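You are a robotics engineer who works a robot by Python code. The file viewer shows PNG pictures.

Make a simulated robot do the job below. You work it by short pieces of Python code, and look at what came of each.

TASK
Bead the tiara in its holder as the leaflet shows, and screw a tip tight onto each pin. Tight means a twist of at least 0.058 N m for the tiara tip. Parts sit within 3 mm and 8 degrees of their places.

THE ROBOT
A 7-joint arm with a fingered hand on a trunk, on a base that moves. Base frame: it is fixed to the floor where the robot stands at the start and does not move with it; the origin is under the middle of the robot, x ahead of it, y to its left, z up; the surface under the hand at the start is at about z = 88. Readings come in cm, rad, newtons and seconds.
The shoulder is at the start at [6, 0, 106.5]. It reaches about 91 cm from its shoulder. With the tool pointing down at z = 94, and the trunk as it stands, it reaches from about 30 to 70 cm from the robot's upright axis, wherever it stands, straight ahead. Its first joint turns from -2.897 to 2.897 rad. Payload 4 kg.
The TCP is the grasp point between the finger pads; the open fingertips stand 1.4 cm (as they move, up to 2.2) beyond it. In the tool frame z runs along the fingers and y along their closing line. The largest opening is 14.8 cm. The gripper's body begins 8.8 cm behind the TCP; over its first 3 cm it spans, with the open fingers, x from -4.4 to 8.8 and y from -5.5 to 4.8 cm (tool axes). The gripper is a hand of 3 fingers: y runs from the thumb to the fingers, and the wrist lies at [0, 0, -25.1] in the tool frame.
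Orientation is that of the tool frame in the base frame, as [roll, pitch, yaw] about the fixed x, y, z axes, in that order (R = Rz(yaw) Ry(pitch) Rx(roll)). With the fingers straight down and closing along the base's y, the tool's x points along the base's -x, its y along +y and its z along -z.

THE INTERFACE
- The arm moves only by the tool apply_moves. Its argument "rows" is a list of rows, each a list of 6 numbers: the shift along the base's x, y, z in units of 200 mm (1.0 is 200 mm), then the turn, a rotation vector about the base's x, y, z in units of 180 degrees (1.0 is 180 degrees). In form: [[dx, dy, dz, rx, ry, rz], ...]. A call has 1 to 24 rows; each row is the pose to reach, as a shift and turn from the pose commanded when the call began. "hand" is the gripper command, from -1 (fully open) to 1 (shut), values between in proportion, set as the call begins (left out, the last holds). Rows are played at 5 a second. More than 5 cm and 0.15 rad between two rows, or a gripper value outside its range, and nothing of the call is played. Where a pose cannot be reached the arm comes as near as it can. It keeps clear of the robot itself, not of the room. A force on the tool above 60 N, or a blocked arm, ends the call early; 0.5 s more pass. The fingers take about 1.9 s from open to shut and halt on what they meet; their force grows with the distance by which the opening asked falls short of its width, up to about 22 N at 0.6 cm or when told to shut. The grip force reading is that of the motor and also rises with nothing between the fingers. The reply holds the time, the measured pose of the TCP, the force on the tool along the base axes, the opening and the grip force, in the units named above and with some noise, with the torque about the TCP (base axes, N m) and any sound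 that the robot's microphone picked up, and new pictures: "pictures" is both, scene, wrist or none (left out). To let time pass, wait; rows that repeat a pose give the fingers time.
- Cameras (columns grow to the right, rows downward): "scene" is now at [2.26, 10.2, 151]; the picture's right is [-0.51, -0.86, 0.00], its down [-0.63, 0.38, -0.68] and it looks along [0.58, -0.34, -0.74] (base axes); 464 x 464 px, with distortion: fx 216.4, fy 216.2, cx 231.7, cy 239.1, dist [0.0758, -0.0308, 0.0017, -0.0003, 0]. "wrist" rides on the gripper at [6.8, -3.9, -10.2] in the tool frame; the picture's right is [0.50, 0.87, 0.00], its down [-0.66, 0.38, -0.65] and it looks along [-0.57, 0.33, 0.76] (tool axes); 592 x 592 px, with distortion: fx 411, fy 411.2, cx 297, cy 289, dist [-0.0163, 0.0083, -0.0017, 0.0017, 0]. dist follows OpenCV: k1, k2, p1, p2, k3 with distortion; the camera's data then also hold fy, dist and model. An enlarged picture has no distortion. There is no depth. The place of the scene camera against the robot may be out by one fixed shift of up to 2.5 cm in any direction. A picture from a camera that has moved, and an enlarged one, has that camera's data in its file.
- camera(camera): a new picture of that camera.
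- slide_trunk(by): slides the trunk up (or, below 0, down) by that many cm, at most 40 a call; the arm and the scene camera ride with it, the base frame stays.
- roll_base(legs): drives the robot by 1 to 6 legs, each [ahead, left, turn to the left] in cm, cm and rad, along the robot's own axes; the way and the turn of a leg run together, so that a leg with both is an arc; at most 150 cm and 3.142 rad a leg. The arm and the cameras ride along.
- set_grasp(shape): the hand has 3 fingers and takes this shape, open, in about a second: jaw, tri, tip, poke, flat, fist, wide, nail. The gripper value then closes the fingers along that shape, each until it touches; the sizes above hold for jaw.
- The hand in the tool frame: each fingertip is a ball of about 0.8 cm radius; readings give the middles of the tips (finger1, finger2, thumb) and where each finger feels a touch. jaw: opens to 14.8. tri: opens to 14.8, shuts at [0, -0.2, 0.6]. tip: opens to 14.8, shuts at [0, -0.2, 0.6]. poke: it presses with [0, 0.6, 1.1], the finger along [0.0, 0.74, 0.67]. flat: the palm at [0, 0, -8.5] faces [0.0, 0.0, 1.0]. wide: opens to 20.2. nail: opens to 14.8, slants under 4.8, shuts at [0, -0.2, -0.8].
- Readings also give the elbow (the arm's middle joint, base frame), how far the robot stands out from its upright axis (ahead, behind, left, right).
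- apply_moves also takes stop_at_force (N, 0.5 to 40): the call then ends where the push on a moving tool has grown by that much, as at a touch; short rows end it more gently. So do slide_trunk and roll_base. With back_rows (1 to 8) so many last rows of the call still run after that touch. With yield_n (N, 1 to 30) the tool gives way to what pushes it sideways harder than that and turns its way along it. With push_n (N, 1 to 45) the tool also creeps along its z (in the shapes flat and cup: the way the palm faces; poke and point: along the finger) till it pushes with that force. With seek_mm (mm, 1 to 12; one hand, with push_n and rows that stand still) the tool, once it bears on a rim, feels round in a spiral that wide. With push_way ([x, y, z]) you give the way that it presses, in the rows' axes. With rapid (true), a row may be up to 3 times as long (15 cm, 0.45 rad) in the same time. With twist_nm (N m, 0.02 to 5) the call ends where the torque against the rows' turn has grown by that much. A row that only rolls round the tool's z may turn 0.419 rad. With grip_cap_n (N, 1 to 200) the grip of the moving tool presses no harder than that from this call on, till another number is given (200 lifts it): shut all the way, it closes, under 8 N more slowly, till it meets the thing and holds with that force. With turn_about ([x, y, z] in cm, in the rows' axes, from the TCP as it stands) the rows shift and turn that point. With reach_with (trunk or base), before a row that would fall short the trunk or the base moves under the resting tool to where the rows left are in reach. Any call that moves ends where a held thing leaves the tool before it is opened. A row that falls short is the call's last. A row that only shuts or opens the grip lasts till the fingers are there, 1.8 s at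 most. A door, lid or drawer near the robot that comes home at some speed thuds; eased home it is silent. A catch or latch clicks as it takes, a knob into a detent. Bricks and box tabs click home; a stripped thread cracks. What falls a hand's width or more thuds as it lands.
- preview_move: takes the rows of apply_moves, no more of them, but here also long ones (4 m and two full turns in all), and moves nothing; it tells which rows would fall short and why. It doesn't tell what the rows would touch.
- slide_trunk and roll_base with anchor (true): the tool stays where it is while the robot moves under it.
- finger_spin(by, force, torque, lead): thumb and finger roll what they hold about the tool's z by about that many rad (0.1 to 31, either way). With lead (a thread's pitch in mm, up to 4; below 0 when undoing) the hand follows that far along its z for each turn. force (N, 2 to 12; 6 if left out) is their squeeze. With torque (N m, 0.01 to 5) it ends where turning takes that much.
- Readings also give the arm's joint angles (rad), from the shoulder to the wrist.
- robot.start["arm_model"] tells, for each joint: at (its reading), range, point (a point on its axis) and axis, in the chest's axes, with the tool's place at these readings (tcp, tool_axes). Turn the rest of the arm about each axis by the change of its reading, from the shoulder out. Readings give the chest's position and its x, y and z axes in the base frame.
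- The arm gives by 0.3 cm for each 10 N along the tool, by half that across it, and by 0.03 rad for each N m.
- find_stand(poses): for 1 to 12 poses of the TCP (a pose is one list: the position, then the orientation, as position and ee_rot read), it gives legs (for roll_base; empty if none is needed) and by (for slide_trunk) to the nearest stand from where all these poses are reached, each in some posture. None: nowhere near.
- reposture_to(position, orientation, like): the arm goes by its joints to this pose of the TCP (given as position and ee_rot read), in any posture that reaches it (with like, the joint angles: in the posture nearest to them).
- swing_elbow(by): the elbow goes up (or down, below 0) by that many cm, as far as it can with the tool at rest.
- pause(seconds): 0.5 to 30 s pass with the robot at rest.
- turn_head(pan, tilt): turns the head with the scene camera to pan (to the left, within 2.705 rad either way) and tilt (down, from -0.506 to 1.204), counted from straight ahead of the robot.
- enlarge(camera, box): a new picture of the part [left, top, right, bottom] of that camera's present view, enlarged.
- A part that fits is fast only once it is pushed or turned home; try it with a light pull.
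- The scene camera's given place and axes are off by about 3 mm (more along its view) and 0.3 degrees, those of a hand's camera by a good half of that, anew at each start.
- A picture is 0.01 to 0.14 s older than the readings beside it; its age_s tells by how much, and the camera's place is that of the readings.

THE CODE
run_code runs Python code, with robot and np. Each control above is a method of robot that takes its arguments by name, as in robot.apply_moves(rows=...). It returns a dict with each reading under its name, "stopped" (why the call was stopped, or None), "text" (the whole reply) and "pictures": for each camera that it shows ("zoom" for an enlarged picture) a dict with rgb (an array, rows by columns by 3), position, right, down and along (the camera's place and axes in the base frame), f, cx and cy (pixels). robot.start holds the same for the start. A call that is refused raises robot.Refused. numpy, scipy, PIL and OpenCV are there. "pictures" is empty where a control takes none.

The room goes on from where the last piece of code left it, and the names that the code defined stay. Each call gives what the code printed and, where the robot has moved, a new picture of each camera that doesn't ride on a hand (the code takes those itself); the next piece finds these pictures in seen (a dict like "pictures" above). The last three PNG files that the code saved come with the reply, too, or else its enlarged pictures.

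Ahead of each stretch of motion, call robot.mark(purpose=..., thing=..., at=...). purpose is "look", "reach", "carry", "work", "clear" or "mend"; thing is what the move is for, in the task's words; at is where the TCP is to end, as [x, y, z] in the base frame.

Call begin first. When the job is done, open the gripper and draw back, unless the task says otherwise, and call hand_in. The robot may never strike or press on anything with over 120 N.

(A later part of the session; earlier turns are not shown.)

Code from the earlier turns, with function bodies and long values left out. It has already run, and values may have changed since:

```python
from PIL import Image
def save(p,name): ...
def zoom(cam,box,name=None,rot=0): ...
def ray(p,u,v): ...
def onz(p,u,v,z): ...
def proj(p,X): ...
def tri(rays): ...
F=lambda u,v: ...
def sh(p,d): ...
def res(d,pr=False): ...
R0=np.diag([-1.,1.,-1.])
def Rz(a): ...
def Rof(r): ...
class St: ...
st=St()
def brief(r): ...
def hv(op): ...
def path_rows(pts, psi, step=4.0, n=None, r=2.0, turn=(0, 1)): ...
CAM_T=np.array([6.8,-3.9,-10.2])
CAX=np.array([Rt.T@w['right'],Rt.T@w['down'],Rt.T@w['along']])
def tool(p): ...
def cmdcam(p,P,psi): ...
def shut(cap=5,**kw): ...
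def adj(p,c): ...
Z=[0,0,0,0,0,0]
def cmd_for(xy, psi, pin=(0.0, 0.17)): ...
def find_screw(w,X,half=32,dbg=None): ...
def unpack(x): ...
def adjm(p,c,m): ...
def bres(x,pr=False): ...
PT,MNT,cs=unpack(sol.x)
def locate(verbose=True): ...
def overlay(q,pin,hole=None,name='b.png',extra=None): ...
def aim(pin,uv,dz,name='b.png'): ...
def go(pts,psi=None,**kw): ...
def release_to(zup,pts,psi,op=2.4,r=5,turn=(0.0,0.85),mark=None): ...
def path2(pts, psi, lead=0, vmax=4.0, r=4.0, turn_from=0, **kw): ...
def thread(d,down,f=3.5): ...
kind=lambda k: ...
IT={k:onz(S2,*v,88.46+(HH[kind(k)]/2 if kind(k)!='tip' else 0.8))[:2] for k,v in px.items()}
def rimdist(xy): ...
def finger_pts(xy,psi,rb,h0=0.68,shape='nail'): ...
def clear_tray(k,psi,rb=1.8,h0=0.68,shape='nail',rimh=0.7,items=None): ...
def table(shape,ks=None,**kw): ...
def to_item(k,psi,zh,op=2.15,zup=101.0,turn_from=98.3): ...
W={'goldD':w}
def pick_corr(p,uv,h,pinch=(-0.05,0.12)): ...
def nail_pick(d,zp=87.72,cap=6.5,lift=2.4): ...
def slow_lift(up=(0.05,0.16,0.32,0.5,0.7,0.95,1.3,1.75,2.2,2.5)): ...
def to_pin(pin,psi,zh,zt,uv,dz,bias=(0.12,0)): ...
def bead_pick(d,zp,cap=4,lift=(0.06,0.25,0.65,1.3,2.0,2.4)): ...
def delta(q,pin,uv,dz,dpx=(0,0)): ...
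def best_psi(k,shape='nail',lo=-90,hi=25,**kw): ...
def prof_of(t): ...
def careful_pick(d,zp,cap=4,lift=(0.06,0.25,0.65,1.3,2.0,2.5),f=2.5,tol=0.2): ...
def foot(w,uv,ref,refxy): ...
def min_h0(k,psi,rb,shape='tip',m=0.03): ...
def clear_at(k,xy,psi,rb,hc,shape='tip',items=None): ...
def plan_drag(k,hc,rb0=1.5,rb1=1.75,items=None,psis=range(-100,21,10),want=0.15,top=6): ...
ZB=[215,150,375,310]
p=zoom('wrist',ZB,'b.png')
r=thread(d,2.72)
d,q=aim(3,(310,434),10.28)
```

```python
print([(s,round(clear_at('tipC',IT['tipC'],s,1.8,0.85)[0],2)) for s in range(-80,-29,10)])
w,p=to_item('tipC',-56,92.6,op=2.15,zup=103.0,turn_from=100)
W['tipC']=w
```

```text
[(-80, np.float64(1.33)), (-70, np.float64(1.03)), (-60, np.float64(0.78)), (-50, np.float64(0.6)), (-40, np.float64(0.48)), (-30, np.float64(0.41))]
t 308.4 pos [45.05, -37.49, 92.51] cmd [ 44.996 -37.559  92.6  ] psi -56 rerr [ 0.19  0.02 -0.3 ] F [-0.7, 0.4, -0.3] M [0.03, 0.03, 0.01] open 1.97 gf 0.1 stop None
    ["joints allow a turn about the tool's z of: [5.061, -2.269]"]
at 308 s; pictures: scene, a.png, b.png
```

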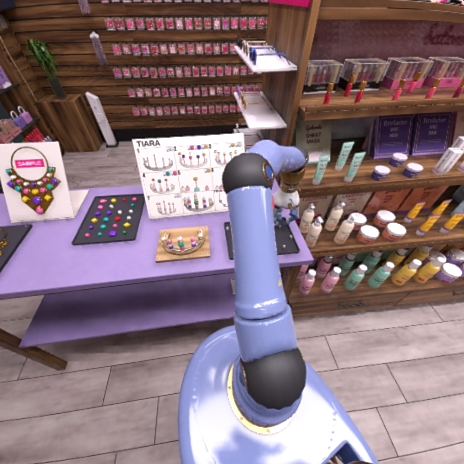

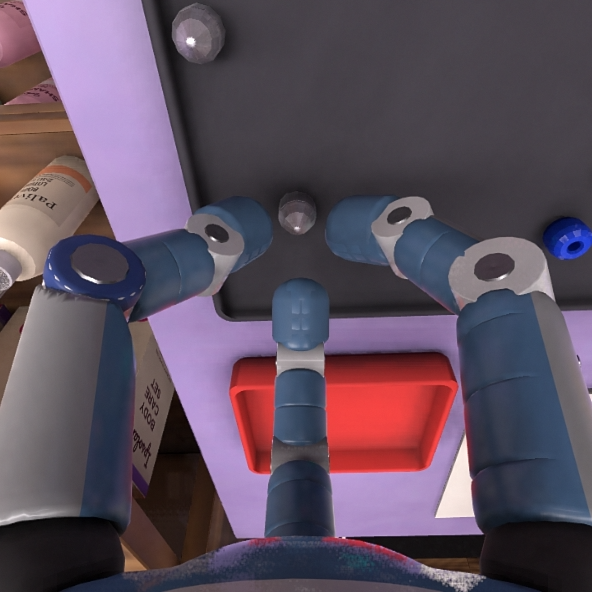

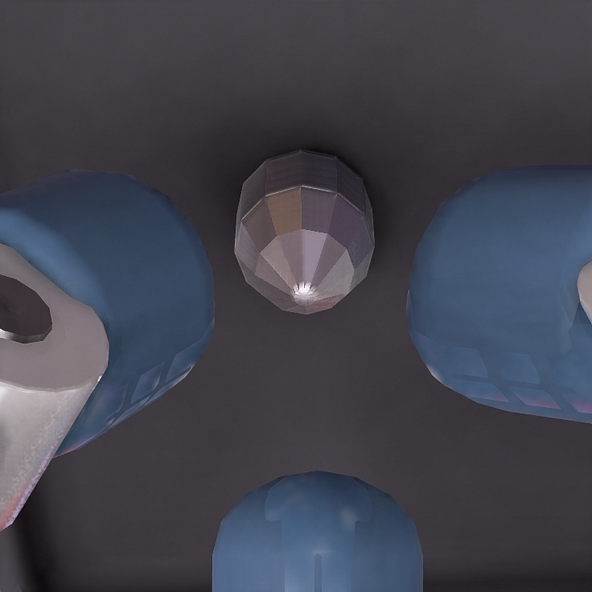

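```python
d=pick_corr(p,(303,293),1.8,pinch=(-0.06,0.1))
def tip_pick(d,zp=89.8,cap=4.5,lift=(0.06,0.25,0.65,1.3,2.0,2.6),**kw):
    a=st.P+[d[0],d[1],-0.7]
    r=go([a,[a[0],a[1],zp]],n=5,r=0.3,**kw); print(r['fingertips'])
    r=robot.apply_moves(rows=[Z]*4,hand=1.0,grip_cap_n=cap); brief(r); print(r['fingertips'])
    zoom('wrist',ZB,'a.png')
    if r['grasp_force']<0.6*cap or r['opening']<0.8: print('weak grip'); return r
    return slow_lift(lift)
r=tip_pick(d)
p=zoom('wrist',ZB,'b.png')
```

```text
bead in tool [-0.105  0.081  2.325] shift [ 0.009 -0.048  0.   ] base [ 45.191 -37.703  90.26 ]
t 309.6 pos [44.98, -37.69, 89.86] cmd [ 45.005 -37.607  89.8  ] psi -56 rerr [ 0.03  0.05 -0.3 ] F [0.6, -0.4, 3.9] M [-0.05, 0.04, 0.02] open 1.98 gf 0.1 stop None
    ['touch: [[1.44, 0.92, 1.6], [-1.62, 0.67, 1.45], [-0.06, -2.03, 1.57]]', "joints allow a turn about the tool's z of: [5.061, -2.269]"]
[[1.58, 0.87, 0.62], [-1.58, 1.07, 0.64], [-0.03, -1.84, 0.61]]
t 310.7 pos [44.96, -37.7, 89.81] cmd [ 45.005 -37.607  89.8  ] psi -56 rerr [ 0.03  0.05 -0.3 ] F [0.5, -0.9, 2.2] M [-0.05, 0.06, -0.01] open 1.11 gf 4.9 stop None
    ['mean force: [-0.38, -0.23, 3.89]', 'touch: [[0.53, 0.43, 0.52], [-0.71, 0.44, 0.51], [0.07, -0.88, 0.92]]', "joints allow a turn about the tool's z of: [5.061, -2.269]"]
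[[1.13, 0.59, 0.51], [-1.21, 0.71, 0.56], [-0.05, -1.24, 0.64]]
t 312.2 pos [44.91, -37.59, 92.4] cmd [ 45.005 -37.607  92.4  ] psi -56 rerr [ 0.1  -0.04 -0.3 ] F [-0.4, -0.2, 0.5] M [-0.03, -0.02, 0.02] open 1.17 gf 4.2 stop None
    ['touch: [[0.55, 0.41, 0.4], [-0.74, 0.36, 0.59], [-0.05, -0.73, 0.57]]', "joints allow a turn about the tool's z of: [5.061, -2.269]"]
[[1.1, 0.68, 0.47], [-1.15, 0.65, 0.64], [-0.05, -1.24, 0.64]]
at 312 s; pictures: scene, a.png, b.png
```

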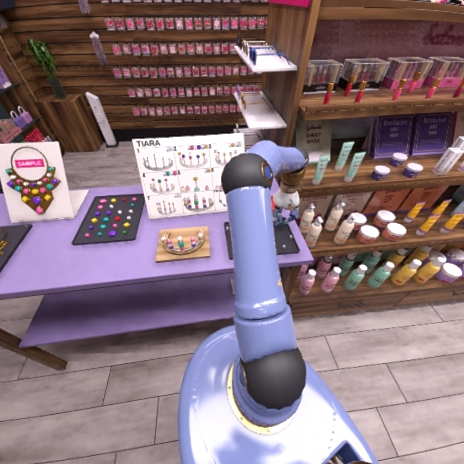

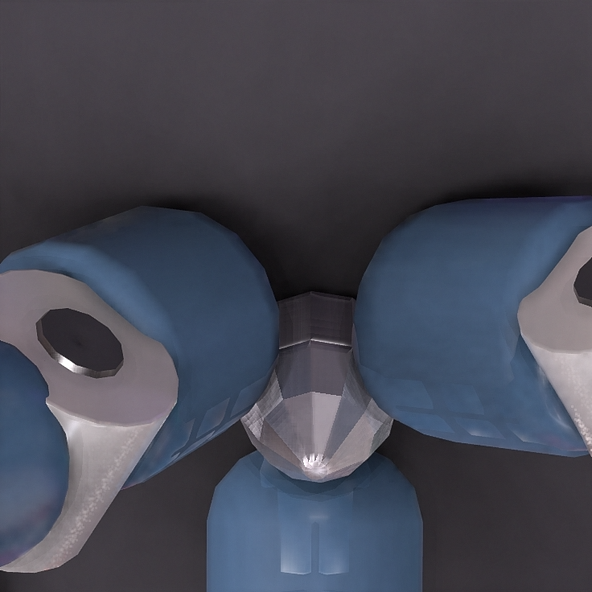

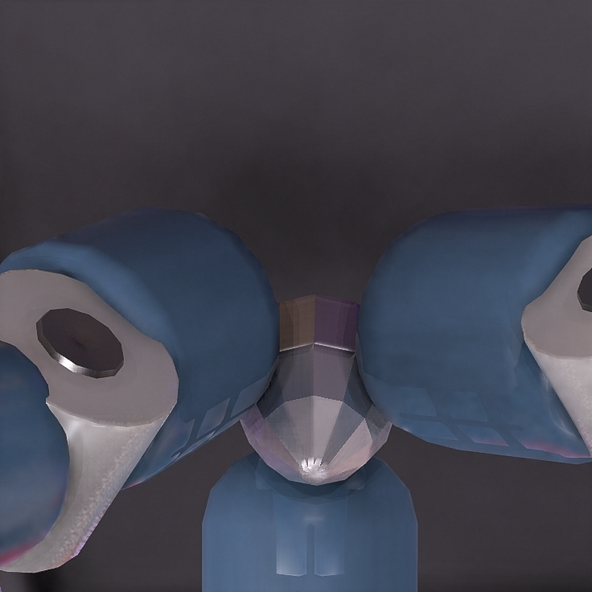

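```python
pt=tool(p); az=np.array([-0.866,0.5,0])
print('apex',[onz(pt,313,467,z) for z in(-0.42,-0.32,-0.22)],'base',onz(pt,315,296,1.46)+0.68*az, 'width',(389-240)/p['f']*np.dot(np.array([0,0,0.5])-CAM_T,CAX[2]))
del IT['tipC']
robot.mark(purpose='carry',thing='tiara tip',at=[52.5,0.5,99.1])
d,q=to_pin(3,-56,100.0,101.8,(313,467),9.9,bias=(0.1,-0.12))
```

```text
apex [array([-0.013,  0.125, -0.42 ]), array([-0.083,  0.166, -0.32 ]), array([-0.153,  0.207, -0.22 ])] base [-0.19   0.256  1.46 ] width 1.2971000424585306
t 316.4 pos [52.28, 0.54, 100.05] cmd [ 52.41    0.453 100.   ] psi -56 rerr [ 0.13  0.12 -0.3 ] F [0.1, 0.8, -0.2] M [0.0, 0.01, -0.01] open 1.07 gf 4.5 stop None
    ['touch: [[0.54, 0.45, 0.61], [-0.66, 0.31, 0.58], [-0.15, -0.57, 0.56]]', "joints allow a turn about the tool's z of: [4.363, -2.269]"]
screws ['sFR', 'sFL'] corr [-0.112  0.068 -0.083] [ 0.016  0.013 -0.02 ] res [ 0.  -0.3 -0.   0.1]
cam [ 45.298   3.938 110.167] hole [ 52.534   0.45  100.267] to pin top [ 0.034  0.09  -2.402]
at 316 s; pictures: scene, a.png, b.png
```

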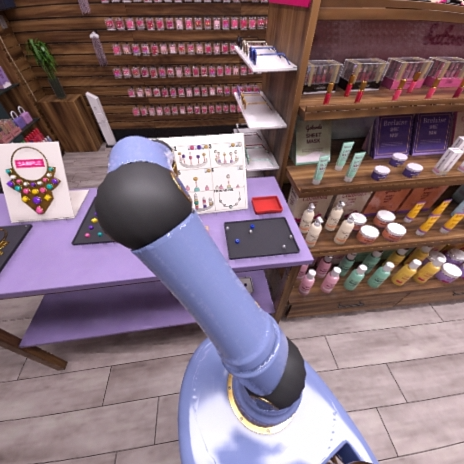

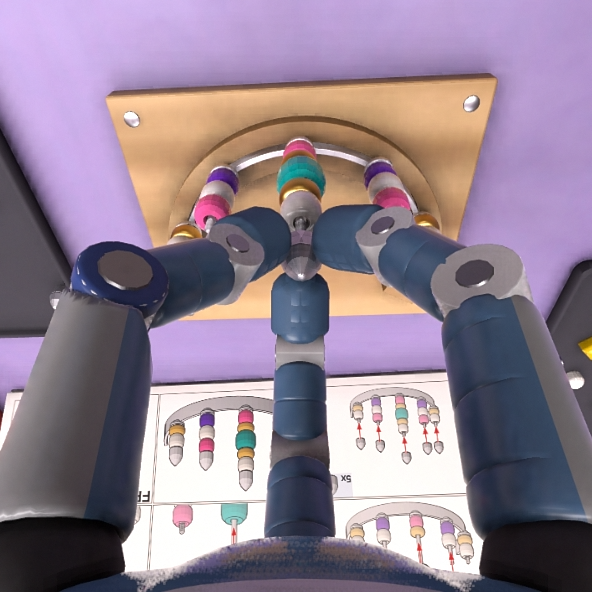

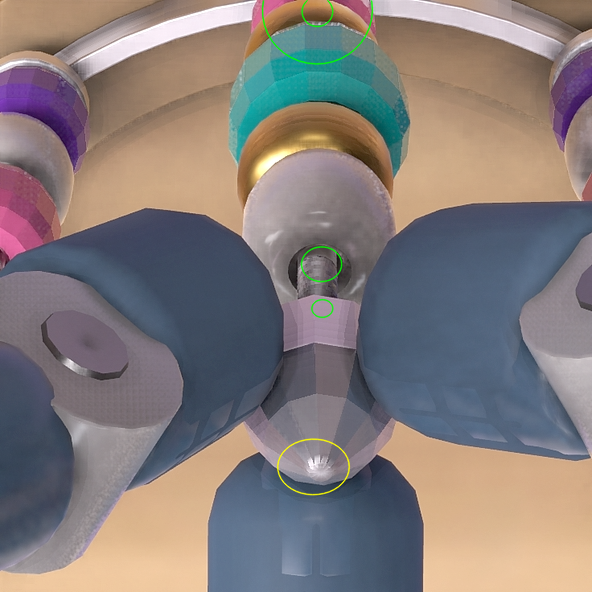

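```python
d=delta(q,3,(319,465),9.96,(-4.5,0))
z0=st.P[2]
r=go([st.P+[d[0],d[1],-0.3],st.P+[d[0],d[1],-1.45]],n=8,r=0.1,stop_at_force=2); print(r['fingertips'],'sank',z0-st.P[2])
d,q=aim(3,(319,465),9.96)
```

```text
delta [-0.033  0.019 -2.342]
t 318.5 pos [52.2, 0.63, 98.84] cmd [52.2   0.63 98.84] psi -56 rerr [ 0.13  0.12 -0.3 ] F [-0.5, 0.9, 0.7] M [0.02, 0.0, 0.03] open 1.08 gf 4.1 stop stopped in row 8: the force on the tool changed by as much as was asked; the commanded pose now lies on the row's line, as far along as the tool got
    ['touch: [[0.64, 0.34, 0.5], [-0.79, 0.35, 0.5], [-0.16, -0.62, 0.61]]', "joints allow a turn about the tool's z of: [4.363, -2.269]", "stopped in row 8: the force on the tool changed by as much as was asked; the commanded pose now lies on the row's line, as far along as the tool got"]
[[1.1, 0.74, 0.57], [-1.24, 0.69, 0.47], [-0.05, -1.24, 0.64]] sank 1.1599999999999966
screws ['sBR', 'sFR', 'sFL'] corr [ 0.02   0.106 -0.096] [-0.02  -0.025  0.026] res [ 0.1  0.9  0.5 -0.4 -0.4 -0.3]
cam [ 45.25    4.016 109.094] hole [52.519  0.549 99.134] to pin top [ 0.05  -0.009 -1.269]
at 319 s; pictures: scene, a.png, b.png
```

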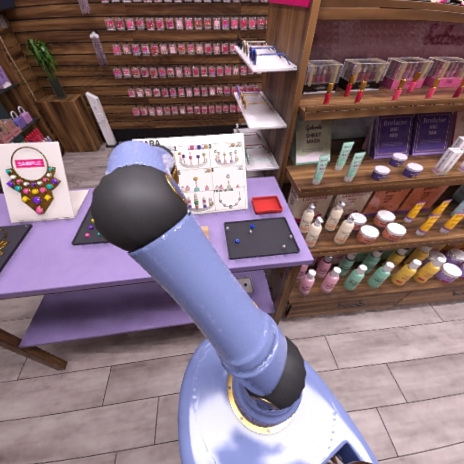

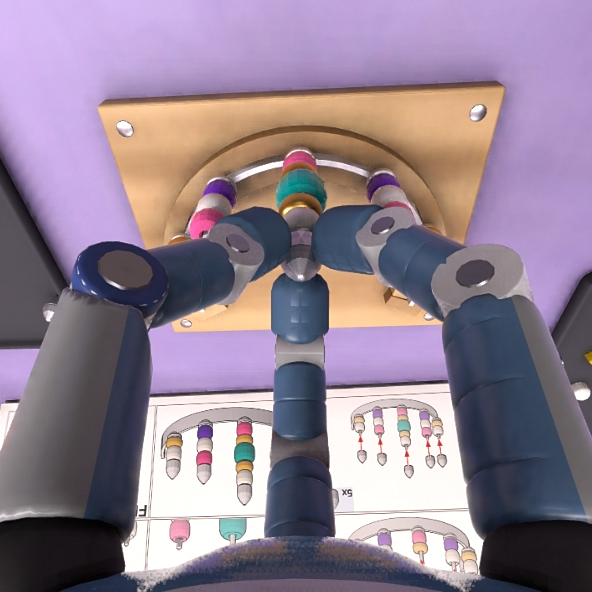

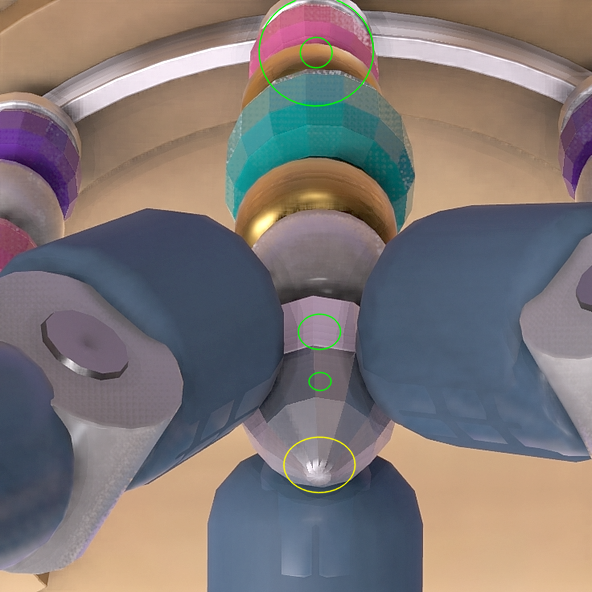

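```python
robot.mark(purpose='work',thing='tiara tip',at=[52.4,0.5,98.5])
r=robot.finger_spin(by=6.3,force=6,torque=0.07,lead=0.7); print(r['text'])
d,q=aim(3,(319,465),9.96)
```

```text
time: 337.4
position: [52.25, 0.63, 98.79]
ee_rot: [-3.138, 0.005, -1.001]
force: [-0.4, 0.2, -0.3]
mean force: [0.23, 0.24, -0.16]
moment: [-0.02, -0.03, -0.01]
opening: 1.85
grasp_force: 0.1
shape: tip
fingertips: [[1.42, 0.81, 0.55], [-1.42, 0.79, 0.57], [0.02, -1.77, 0.6]]
joint angles: [-0.805, 0.667, -1.152, 1.679, 0.648, 1.234, 2.073]
elbow: [23.73, 13.39, 132.09]
trunk travel left (down, up): [-49.9, 9.1]
robot x, y, heading: [-0.08, 0.19, -0.0]
stands out: [62.2, 28.5, 30.7, 26.1]
chest position: [0.07, 0.06, 106.37]
chest axes: [[1.0, 0.0, -0.0001], [0.0, 1.0, -0.0001], [0.0001, 0.0001, 1.0]]
head pan, tilt: [-0.536, 0.829]
fingers rolled: 6.301
strokes: 3
screws ['sFR', 'sFL'] corr [ 0.42  -0.062 -0.026] [-0.005 -0.05  -0.008] res [ 0.1 -0.2 -0.3 -0.1]
cam [ 59.63   -3.162 108.964] hole [52.392  0.5   99.004] to pin top [ 0.176  0.04  -1.139]
at 337 s; pictures: scene, a.png, b.png
```

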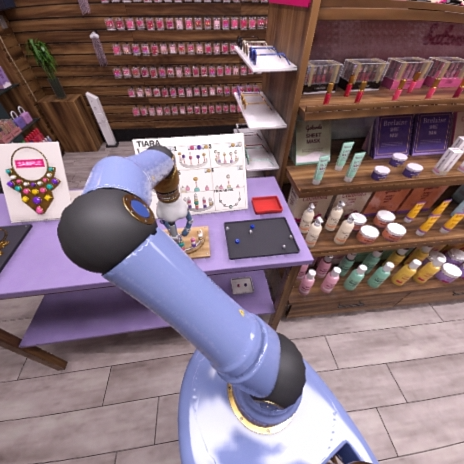

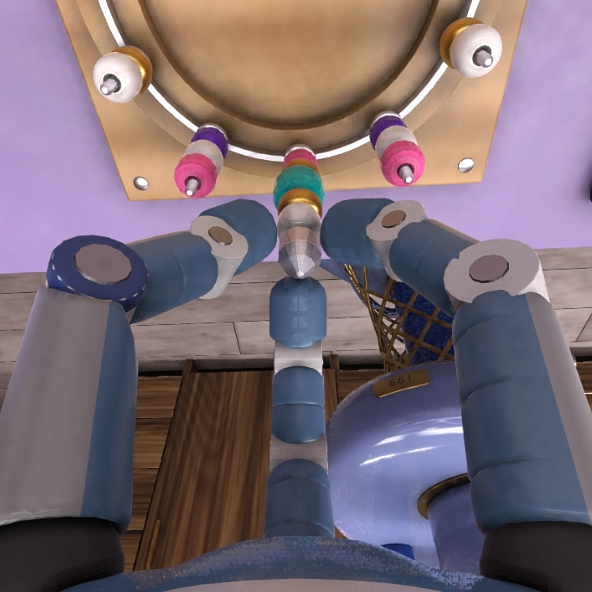

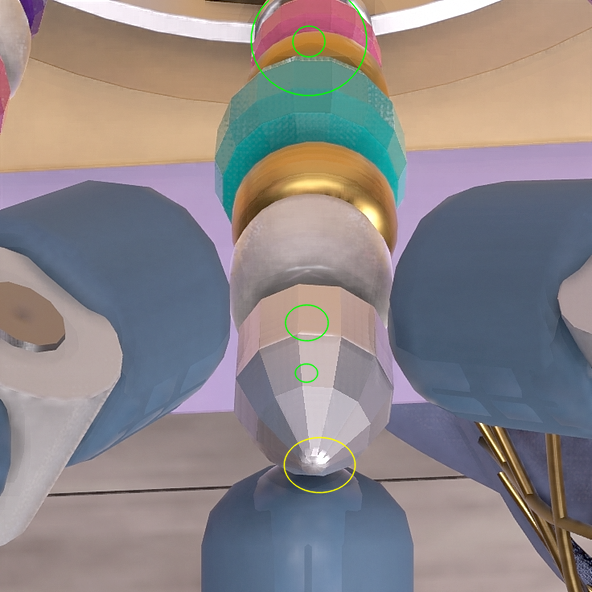

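```python
st.psi=np.degrees(r['ee_rot'][2])-180; st.P=np.array([52.377,0.472,98.77]); print(st.psi)
def z_on_axis(q,uv,pin,rad=0.0):
    o,dd=ray(q,*uv); T=PT['t%d'%pin]; h=dd[:2]/np.linalg.norm(dd[:2]); s=(T[:2]-o[:2])@h-rad
    return o[2]+dd[2]*s/np.linalg.norm(dd[:2])
print('now: apex',z_on_axis(q,(314,459),3),'base',z_on_axis(q,(312,285),3,0.64),'white silhouette',z_on_axis(q,(312,194),3,0.7))
qq=dict(q); 
R=Rz(-56-0.3)@R0; qq['position']=np.array([45.25,4.016,109.094]); qq['right'],qq['down'],qq['along']=CAX@R.T
for uv in [(317,468)]: print('before (approx): apex',z_on_axis(qq,uv,3),'base',z_on_axis(qq,(317,297),3,0.64),'white silhouette',z_on_axis(qq,(317,210),3,0.7))
ps=zoom('scene',[170,220,200,250],'c.png')
pz=zoom('wrist',[250,190,350,290],'b.png')
pz2=zoom('wrist',[160,110,260,210],'a.png')
```

```text
-237.3530752925954
now: apex 99.09562973451462 base 97.42505172694618 white silhouette 95.90386142779438
before (approx): apex 99.09494588981147 base 97.43552434391658 white silhouette 95.97586956099875
at 337 s; pictures: c.png, b.png, a.png
```

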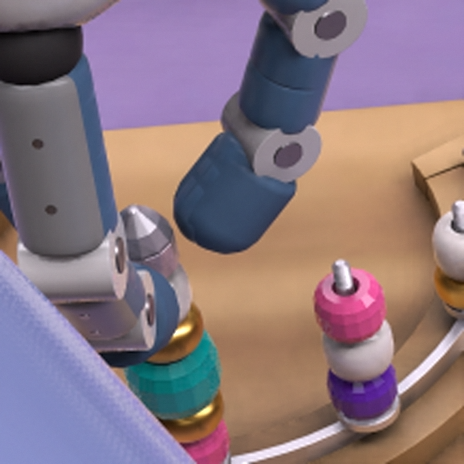

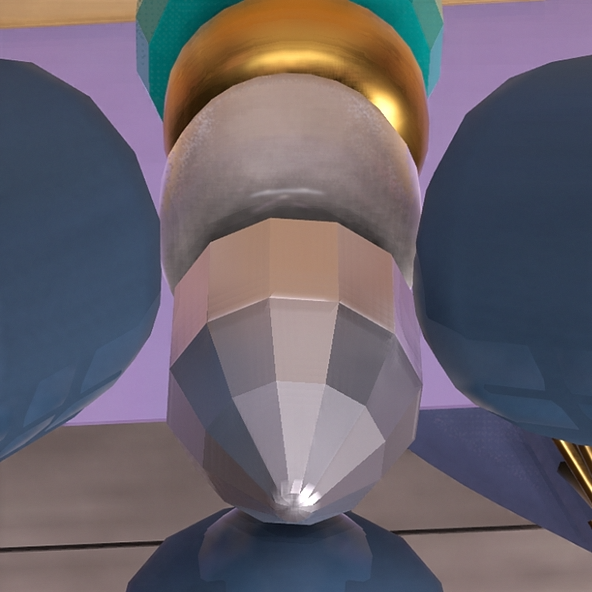

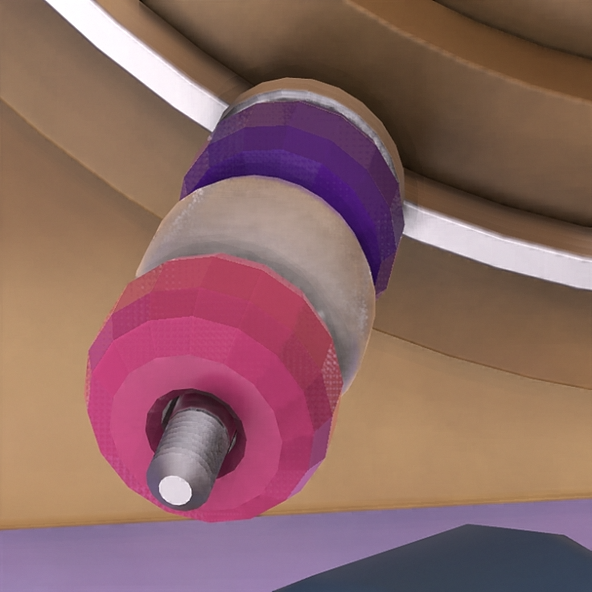

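```python
def roll_rows(dpsi,shift=(0,0,0),lead=1,mx=0.40,ease=True):
    a=abs(np.radians(dpsi)); n=max(2,int(np.ceil(a/mx+(1.0 if ease else 0))))
    wts=np.ones(n); 
    if ease and n>2: wts[0]=wts[-1]=0.5
    c=np.cumsum(wts)/wts.sum(); s=list(np.array(shift)/20)
    return [Z]*lead+([s+[0,0,0]] if np.any(shift) else [])+[s+[0,0,dpsi*x/180] for x in c]
def psi_meas(r): 
    m=np.degrees(r['ee_rot'][2])-180
    return m+360*np.round((st.psi-m)/360)
def back(psi,shift=(0,0,0),op=1.9,lead=1,quiet=True):
    rows=roll_rows(psi-st.psi,shift,lead)
    rr=robot.apply_moves(rows=[[float(x) for x in q] for q in rows],hand=hv(op))
    st.psi=psi; st.P=st.P+shift; st.last=rr
    if rr['stopped']: st.psi=psi_meas(rr); print('!!! back stopped')
    if rr['stopped'] or not quiet: brief(rr)
    return rr
def fwd(psi,shift=(0,0,0),cap=6,twist=0.05,lead=1,mx=0.40,quiet=False):
    rows=roll_rows(psi-st.psi,shift,lead,mx)
    rr=robot.apply_moves(rows=[[float(x) for x in q] for q in rows],hand=1.0,grip_cap_n=cap,twist_nm=twist)
    st.psi=psi; st.P=st.P+shift; st.last=rr
    if rr['stopped']: st.psi=psi_meas(rr)
    if rr['stopped'] or not quiet: brief(rr)
    return rr
r=back(20,shift=(0.1,0.02,0),lead=0,quiet=False)
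r=fwd(-237.35,shift=(0,0,-0.1)); print(r['fingertips'],r['joint angles'])
pz1=zoom('wrist',[250,190,350,290],'b.png')
Image.fromarray(np.hstack([pz['rgb'],pz1['rgb']])).save('b.png')
```

```text
t 340.8 pos [52.32, 0.52, 98.87] cmd [52.477  0.492 98.77 ] psi 20 rerr [ 0.05 -0.04 -0.31] F [-0.7, 0.3, 0.8] M [-0.03, -0.01, 0.02] open 1.85 gf 0.1 stop None
    ["joints allow a turn about the tool's z of: [5.76, -1.222]"]
t 344.5 pos [52.38, 0.59, 98.72] cmd [52.477  0.492 98.67 ] psi -237.3 rerr [ 0.13  0.12 -0.12] F [-0.2, -0.7, 0.5] M [-0.04, 0.01, 0.0] open 1.15 gf 5.8 stop None
    ['touch: [[0.66, 0.26, 0.55], [-0.69, 0.33, 0.58], [-0.08, -0.83, 0.58]]', "joints allow a turn about the tool's z of: [1.222, -5.585]"]
[[1.1, 0.55, 0.64], [-1.16, 0.67, 0.62], [0.01, -1.5, 0.46]] [-0.799, 0.663, -1.143, 1.676, 0.639, 1.23, 2.084]
at 344 s; pictures: scene, b.png
```

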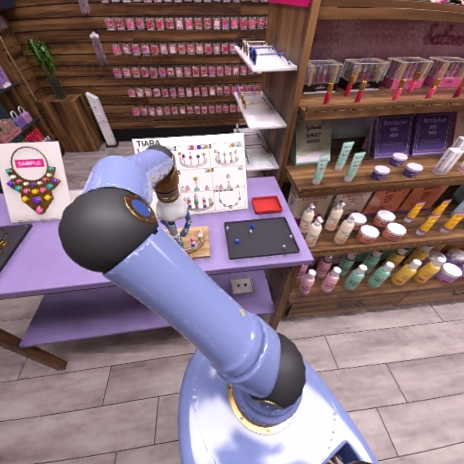

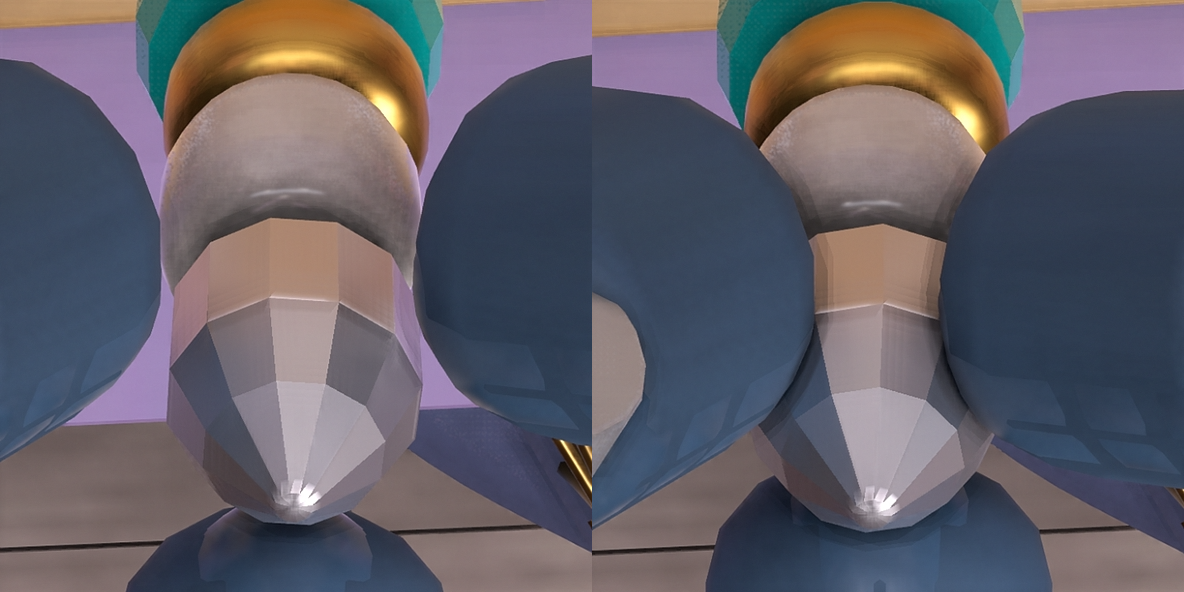

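```python
robot.mark(purpose='work',thing='tiara tip on the centre pin',at=[52.48,0.49,98.5])
PZ=[pz1]
for i in range(2):
    r=back(20,shift=np.array([0,0,-0.05]))
    if r['stopped']: break
    r=fwd(-237.35,twist=0.04)
    if r['stopped']: break
    PZ.append(zoom('wrist',[250,190,350,290]))
im=np.hstack([q['rgb'] for q in PZ]); Image.fromarray(im).save('a.png'); print(im.shape)
```

```text
t 352.7 pos [52.35, 0.63, 98.57] cmd [52.477  0.492 98.62 ] psi -237.3 rerr [ 0.5   0.07 -0.46] F [-0.6, 0.9, -0.1] M [0.03, -0.01, 0.0] open 0.94 gf 6.2 stop None
    ['touch: [[0.71, 0.32, 0.55], [-0.57, 0.29, 0.69], [0.09, -0.69, 0.6]]', "joints allow a turn about the tool's z of: [1.222, -5.585]"]
t 360.5 pos [52.4, 0.7, 98.52] cmd [52.477  0.492 98.57 ] psi -237.3 rerr [ 0.21  0.09 -0.52] F [0.0, -0.1, -1.0] M [0.0, 0.01, 0.01] open 1.03 gf 4.0 stop None
    ['touch: [[0.62, 0.4, 0.62], [-0.56, 0.34, 0.58], [0.04, -0.77, 0.61]]', "joints allow a turn about the tool's z of: [1.222, -5.585]"]
(592, 1776, 3)
at 360 s; pictures: scene, a.png
```

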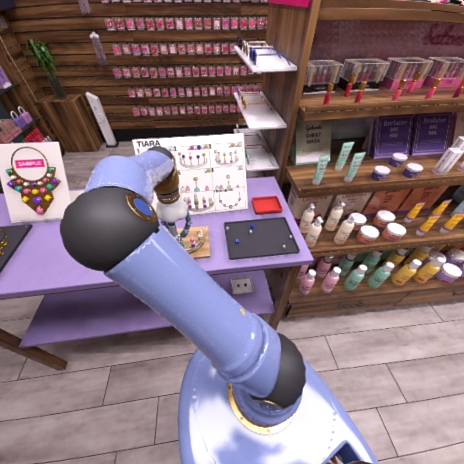

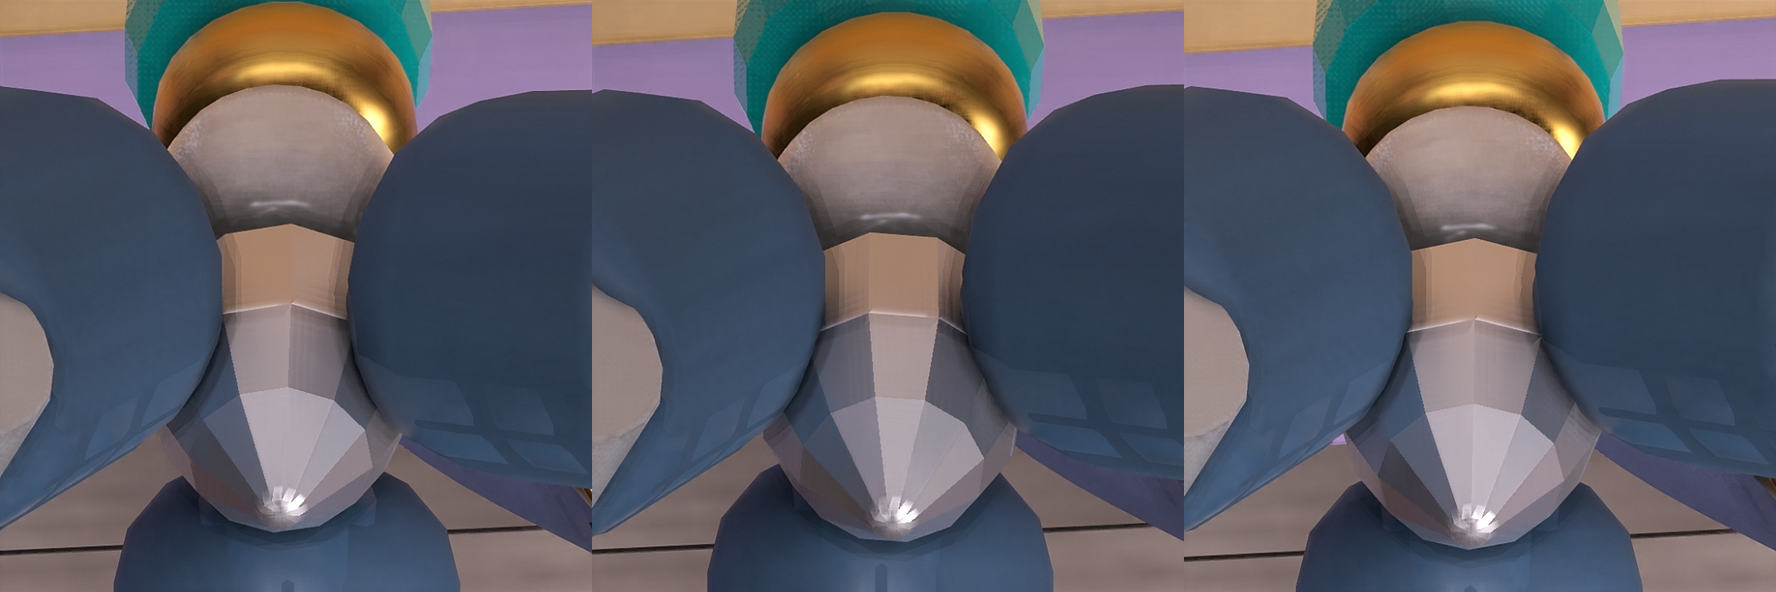

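```python
for q,(wt_,be,tc_,ap) in zip(PZ,[((280,85),(291,225),(293,303),(284,503)),((296,96),(311,231),(311,311),(301,514)),((290,106),(291,239),(292,318),(288,522))]):
    a=[z_on_axis(q,wt_,3,0),z_on_axis(q,be,3,0.6),z_on_axis(q,tc_,3,0.6),z_on_axis(q,ap,3,0)]
    print(np.round(a,3),np.round(np.array(a[1:])-a[0],3),q['position'])
```

```text
[95.429 97.979 98.706 99.574] [2.55  3.277 4.145] [ 59.26  -3.08 108.95]
[95.218 97.704 98.453 99.363] [2.486 3.235 4.145] [ 59.39  -3.16 108.79]
[95.443 97.869 98.594 99.477] [2.426 3.15  4.033] [ 59.26  -3.05 108.7 ]
at 360 s; pictures: none, as the robot has not moved
```

```python
PZ=[PZ[-1]]
for i in range(3):
    r=back(20,shift=np.array([0,0,-0.05]))
    if r['stopped']: break
    r=fwd(-237.35,twist=0.04)
    PZ.append(zoom('wrist',[250,190,350,290]))
    if r['stopped']: break
im=np.hstack([q['rgb'] for q in PZ]); Image.fromarray(im).save('a.png'); print(im.shape)
```

```text
t 368.4 pos [52.41, 0.56, 98.48] cmd [52.477  0.492 98.52 ] psi -237.3 rerr [ 0.23 -0.37 -0.06] F [1.3, 0.3, -0.4] M [-0.01, 0.05, 0.01] open 0.97 gf 6.4 stop None
    ['touch: [[0.63, 0.25, 0.61], [-0.76, 0.34, 0.51], [0.02, -0.87, 0.61]]', "joints allow a turn about the tool's z of: [1.222, -5.585]"]
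t 376.4 pos [52.43, 0.63, 98.65] cmd [52.477  0.492 98.47 ] psi -237.3 rerr [ 0.3  -0.05 -0.35] F [0.0, 1.4, 1.9] M [-0.04, 0.04, 0.01] open 0.91 gf 4.5 stop None
    ['touch: [[0.61, 0.43, 0.79], [-0.8, 0.29, 0.68], [0.0, -0.68, 0.47]]', "joints allow a turn about the tool's z of: [1.222, -5.585]"]
t 385.3 pos [52.38, 0.59, 98.41] cmd [52.477  0.492 98.42 ] psi -237.3 rerr [ 0.48 -0.21 -0.06] F [0.7, 2.1, 1.9] M [0.01, 0.02, 0.04] open 1.2 gf 5.5 stop None
    ['touch: [[0.6, 0.34, 0.6], [-0.58, 0.29, 0.6], [-0.02, -0.84, 0.53]]', "joints allow a turn about the tool's z of: [1.222, -5.585]"]
(592, 2368, 3)
at 385 s; pictures: scene
```

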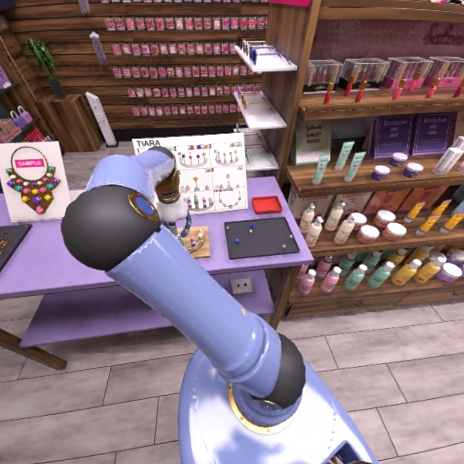

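```python
Image.fromarray(np.vstack([np.hstack([q['rgb'] for q in PZ[:2]]),np.hstack([q['rgb'] for q in PZ[2:]])])).save('a.png')
ms=[]
for i in range(8):
    r=robot.camera(camera='wrist'); 
    if i==0: print(r['text']); print(r.keys())
```

```text
taken
dict_keys(['stopped', 'text', 'taken', 'pictures'])
at 385 s; pictures: a.png
```

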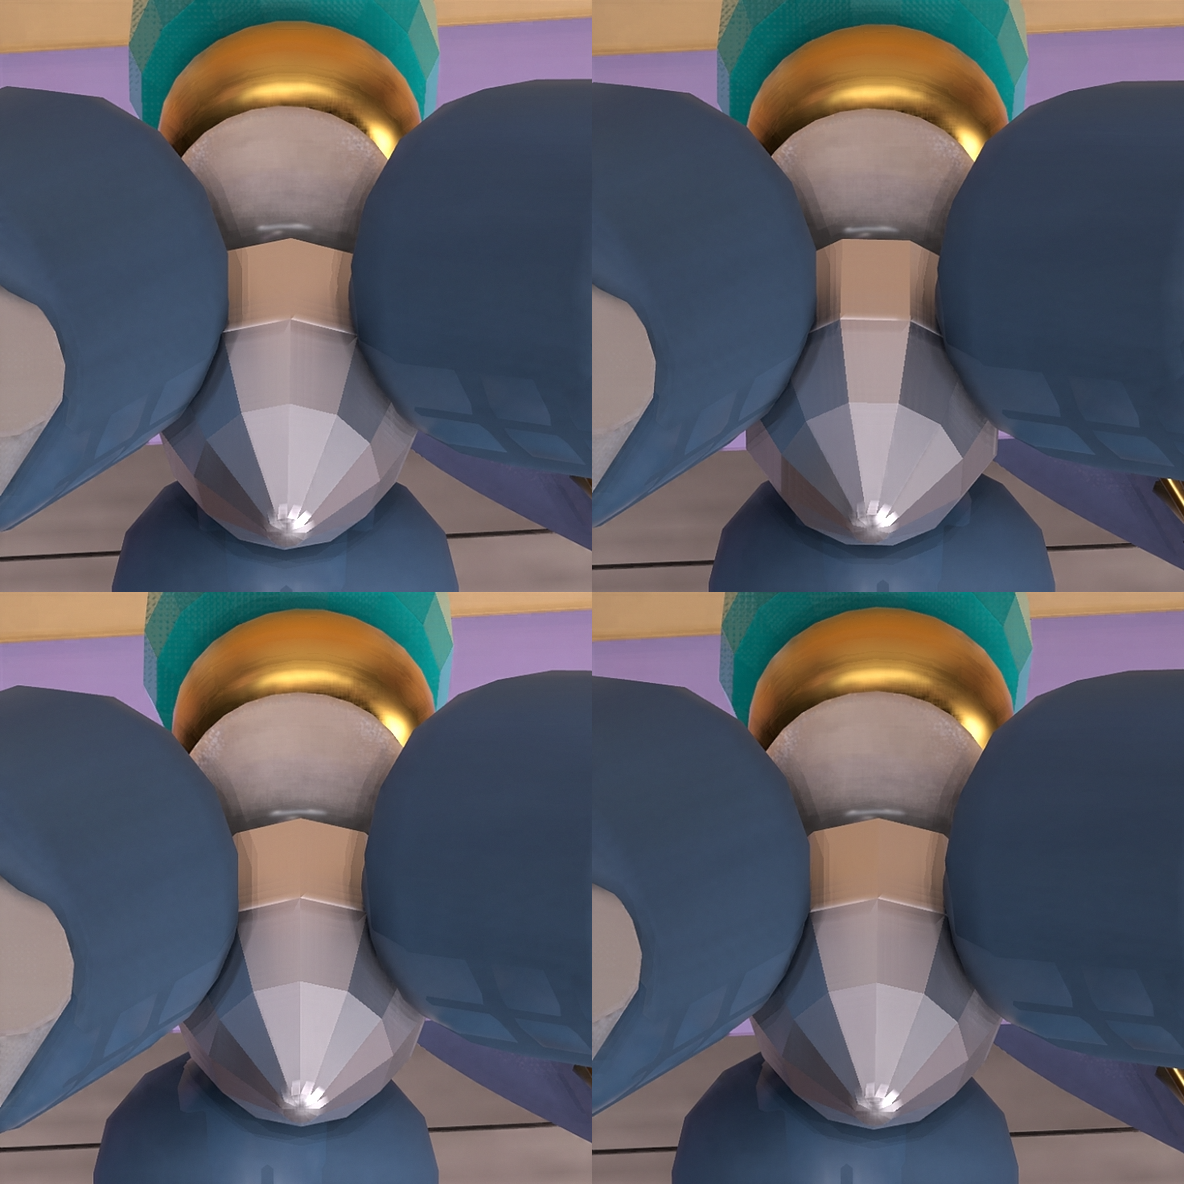

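```python
robot.mark(purpose='work',thing='tiara tip on the centre pin (tighten)',at=[52.48,0.49,98.45])
r=robot.apply_moves(rows=[Z]*4,hand=1.0,grip_cap_n=13); print(r['text'])
pa=zoom('wrist',[250,190,350,290],'a.png')
```

```text
time: 386.4
position: [52.38, 0.57, 98.37]
ee_rot: [-3.134, 0.005, -1.002]
force: [1.1, 1.8, 2.7]
mean force: [0.51, 1.25, 1.51]
moment: [0.02, 0.03, 0.0]
opening: 1.2
grasp_force: 9.1
shape: tip
fingertips: [[1.09, 0.6, 0.51], [-1.11, 0.46, 0.65], [-0.08, -1.34, 0.46]]
touch: [[0.63, 0.25, 0.55], [-0.55, 0.35, 0.55], [0.02, -0.66, 0.53]]
joint angles: [-0.791, 0.651, -1.122, 1.688, 0.63, 1.211, 2.087]
elbow: [23.61, 12.89, 132.52]
joints allow a turn about the tool's z of: [1.222, -5.585]
trunk travel left (down, up): [-49.9, 9.1]
robot x, y, heading: [-0.08, 0.19, -0.0]
stands out: [62.1, 28.5, 30.7, 26.1]
chest position: [0.02, 0.07, 106.4]
chest axes: [[1.0, 0.0, -0.0001], [0.0, 1.0, -0.0002], [0.0001, 0.0002, 1.0]]
head pan, tilt: [-0.536, 0.829]
at 386 s; pictures: scene, a.png
```

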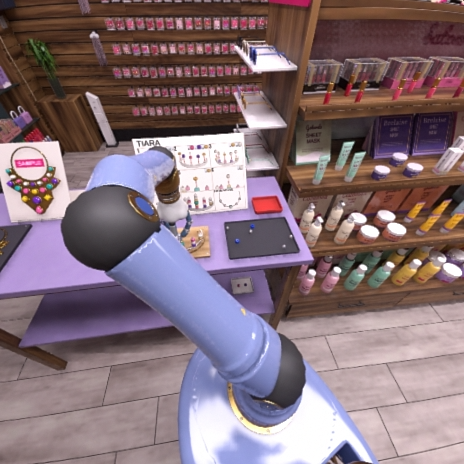

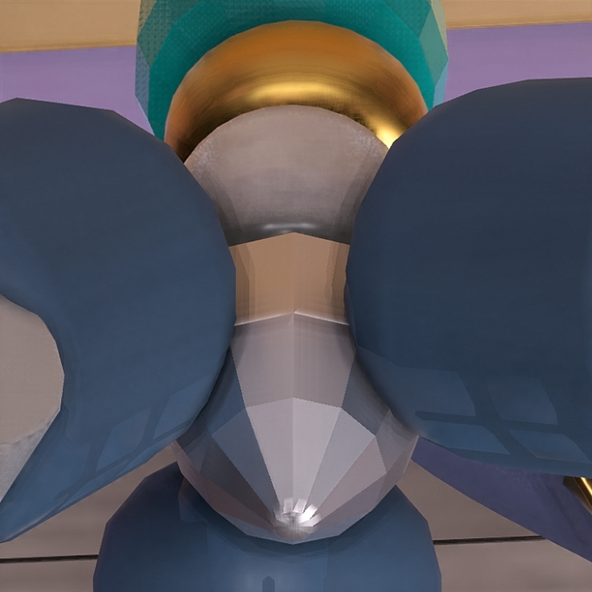

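```python
def slow_twist(dpsi,n,cap,twist,lead=0,tail=0):
    rows=[Z]*lead+[[0,0,0,0,0,dpsi*(i+1)/n/180] for i in range(n)]; rows+=[rows[-1]]*tail
    rr=robot.apply_moves(rows=[[float(x) for x in q] for q in rows],hand=1.0,grip_cap_n=cap,twist_nm=twist)
    st.psi+=dpsi; st.last=rr
    if rr['stopped']: st.psi=psi_meas(rr)
    brief(rr); return rr
r=slow_twist(-26,10,14,0.07)
pb_=zoom('wrist',[250,190,350,290])
Image.fromarray(np.hstack([pa['rgb'],pb_['rgb']])).save('a.png')
```

```text
t 389.8 pos [52.41, 0.59, 98.38] cmd [52.477  0.492 98.42 ] psi -259.2 rerr [ 0.35 -0.03 -0.  ] F [0.8, 0.3, 0.1] M [-0.03, 0.02, 0.07] open 1.14 gf 14.0 stop stopped in row 9: the torque grew by the amount asked; the commanded pose is now the measured one
    ['touch: [[0.61, 0.4, 0.51], [-0.62, 0.25, 0.47], [-0.12, -0.69, 0.55]]', "joints allow a turn about the tool's z of: [0.873, -6.109]", 'stopped in row 9: the torque grew by the amount asked; the commanded pose is now the measured one']
at 390 s; pictures: scene, a.png
```

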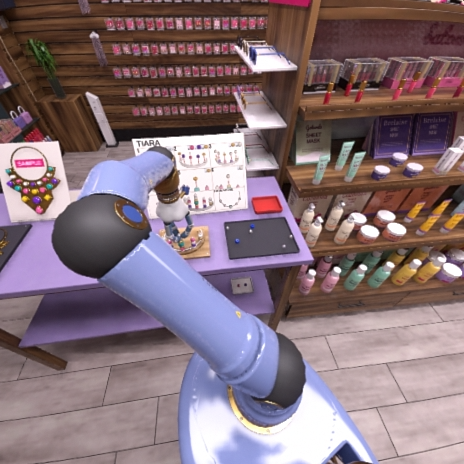

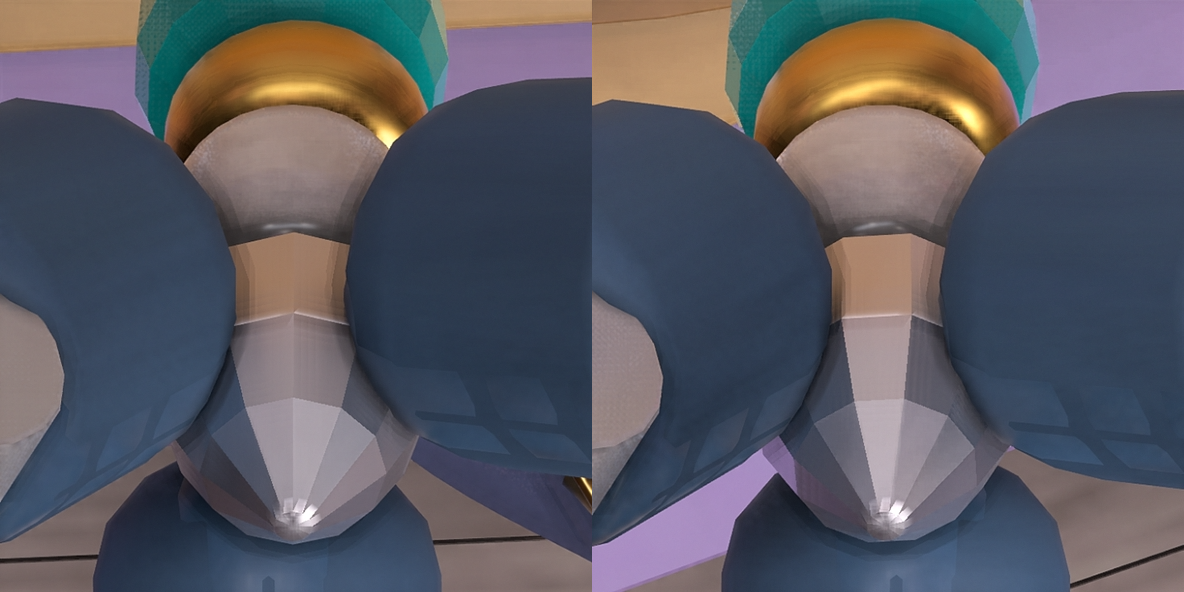

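```python
r=robot.pause(seconds=1.0); print(r['text'])
print(IT)
for k in ['tipA','tipB','tipD','tipE']:
    print(k,[(ps,round(clear_at(k,IT[k],ps,1.75,0.85)[0],2)) for ps in range(-280,21,15)])
```

```text
time: 390.8
position: [52.41, 0.6, 98.38]
ee_rot: [-3.14, 0.006, -1.382]
force: [1.5, -0.7, -0.2]
mean force: [0.15, -0.29, 0.38]
moment: [-0.02, -0.02, 0.06]
opening: 1.13
grasp_force: 13.9
shape: tip
fingertips: [[1.09, 0.6, 0.51], [-0.93, 0.59, 0.51], [-0.03, -1.28, 0.56]]
touch: [[0.62, 0.41, 0.48], [-0.59, 0.32, 0.49], [-0.04, -0.65, 0.55]]
joint angles: [-0.824, 0.7, -1.196, 1.684, 0.689, 1.248, 2.423]
elbow: [23.94, 14.53, 130.97]
trunk travel left (down, up): [-49.9, 9.1]
robot x, y, heading: [-0.08, 0.19, -0.0]
stands out: [59.7, 28.5, 30.7, 26.1]
chest position: [0.02, 0.06, 106.4]
chest axes: [[1.0, 0.0, -0.0001], [0.0, 1.0, -0.0001], [0.0001, 0.0001, 1.0]]
head pan, tilt: [-0.536, 0.829]
{'tipA': array([ 55.041, -19.233]), 'blueA': array([ 50.833, -28.298]), 'tipB': array([ 48.773, -26.04 ]), 'tipD': array([ 38.52 , -37.498]), 'blueB': array([ 47.056, -18.802]), 'tipE': array([ 35.984, -32.611])}
tipA [(-280, np.float64(-0.73)), (-265, np.float64(-0.64)), (-250, np.float64(-0.73)), (-235, np.float64(-0.73)), (-220, np.float64(-0.63)), (-205, np.float64(-0.57)), (-190, np.float64(-0.61)), (-175, np.float64(-0.73)), (-160, np.float64(-0.73)), (-145, np.float64(-0.64)), (-130, np.float64(-0.73)), (-115, np.float64(-0.73)), (-100, np.float64(-0.63)), (-85, np.float64(-0.57)), (-70, np.float64(-0.61)), (-55, np.float64(-0.73)), (-40, np.float64(-0.73)), (-25, np.float64(-0.64)), (-10, np.float64(-0.73)), (5, np.float64(-0.73)), (20, np.float64(-0.63))]
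tipB [(-280, np.float64(0.43)), (-265, np.float64(0.91)), (-250, np.float64(0.91)), (-235, np.float64(0.42)), (-220, np.float64(-0.06)), (-205, np.float64(-0.42)), (-190, np.float64(-0.42)), (-175, np.float64(-0.05)), (-160, np.float64(0.43)), (-145, np.float64(0.91)), (-130, np.float64(0.91)), (-115, np.float64(0.42)), (-100, np.float64(-0.06)), (-85, np.float64(-0.42)), (-70, np.float64(-0.42)), (-55, np.float64(-0.05)), (-40, np.float64(0.43)), (-25, np.float64(0.91)), (-10, np.float64(0.91)), (5, np.float64(0.42)), (20, np.float64(-0.06))]
tipD [(-280, np.float64(-0.41)), (-265, np.float64(-0.34)), (-250, np.float64(-0.39)), (-235, np.float64(-0.55)), (-220, np.float64(-0.73)), (-205, np.float64(-0.73)), (-190, np.float64(-0.73)), (-175, np.float64(-0.59)), (-160, np.float64(-0.41)), (-145, np.float64(-0.34)), (-130, np.float64(-0.39)), (-115, np.float64(-0.55)), (-100, np.float64(-0.73)), (-85, np.float64(-0.73)), (-70, np.float64(-0.73)), (-55, np.float64(-0.59)), (-40, np.float64(-0.41)), (-25, np.float64(-0.34)), (-10, np.float64(-0.39)), (5, np.float64(-0.55)), (20, np.float64(-0.73))]
tipE [(-280, np.float64(0.29)), (-265, np.float64(-0.01)), (-250, np.float64(-0.18)), (-235, np.float64(-0.24)), (-220, np.float64(-0.21)), (-205, np.float64(-0.08)), (-190, np.float64(0.19)), (-175, np.float64(0.56)), (-160, np.float64(0.29)), (-145, np.float64(-0.01)), (-130, np.float64(-0.18)), (-115, np.float64(-0.24)), (-100, np.float64(-0.21)), (-85, np.float64(-0.08)), (-70, np.float64(0.19)), (-55, np.float64(0.56)), (-40, np.float64(0.29)), (-25, np.float64(-0.01)), (-10, np.float64(-0.18)), (5, np.float64(-0.24)), (20, np.float64(-0.21))]
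at 391 s; pictures: scene
```

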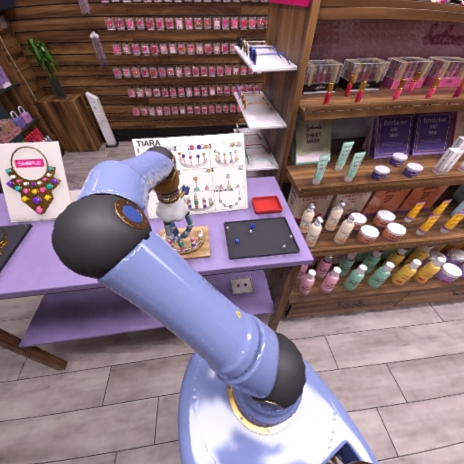

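```python
print(PT)
w=robot.camera(camera='wrist')['pictures']['wrist']; save(w,'a.png')
zoom('scene',[150,185,220,260],'b.png')
```

```text
{'d1': array([59.174,  4.694, 90.813]), 't1': array([59.174,  4.694, 93.86 ]), 'd2': array([55.224,  3.618, 90.813]), 't2': array([55.224,  3.618, 95.576]), 'd3': array([52.569,  0.54 , 90.813]), 't3': array([52.569,  0.54 , 97.865]), 'd4': array([52.075, -3.516, 90.813]), 't4': array([52.075, -3.516, 95.576]), 'd5': array([53.938, -7.142, 90.813]), 't5': array([53.938, -7.142, 93.86 ]), 'sBR': array([ 60.097, -11.954,  89.199]), 'sBL': array([66.865,  3.357, 89.199]), 'sFR': array([47.868, -6.545, 89.199]), 'sFL': array([54.647,  8.771, 89.199])}
at 391 s; pictures: a.png, b.png
```

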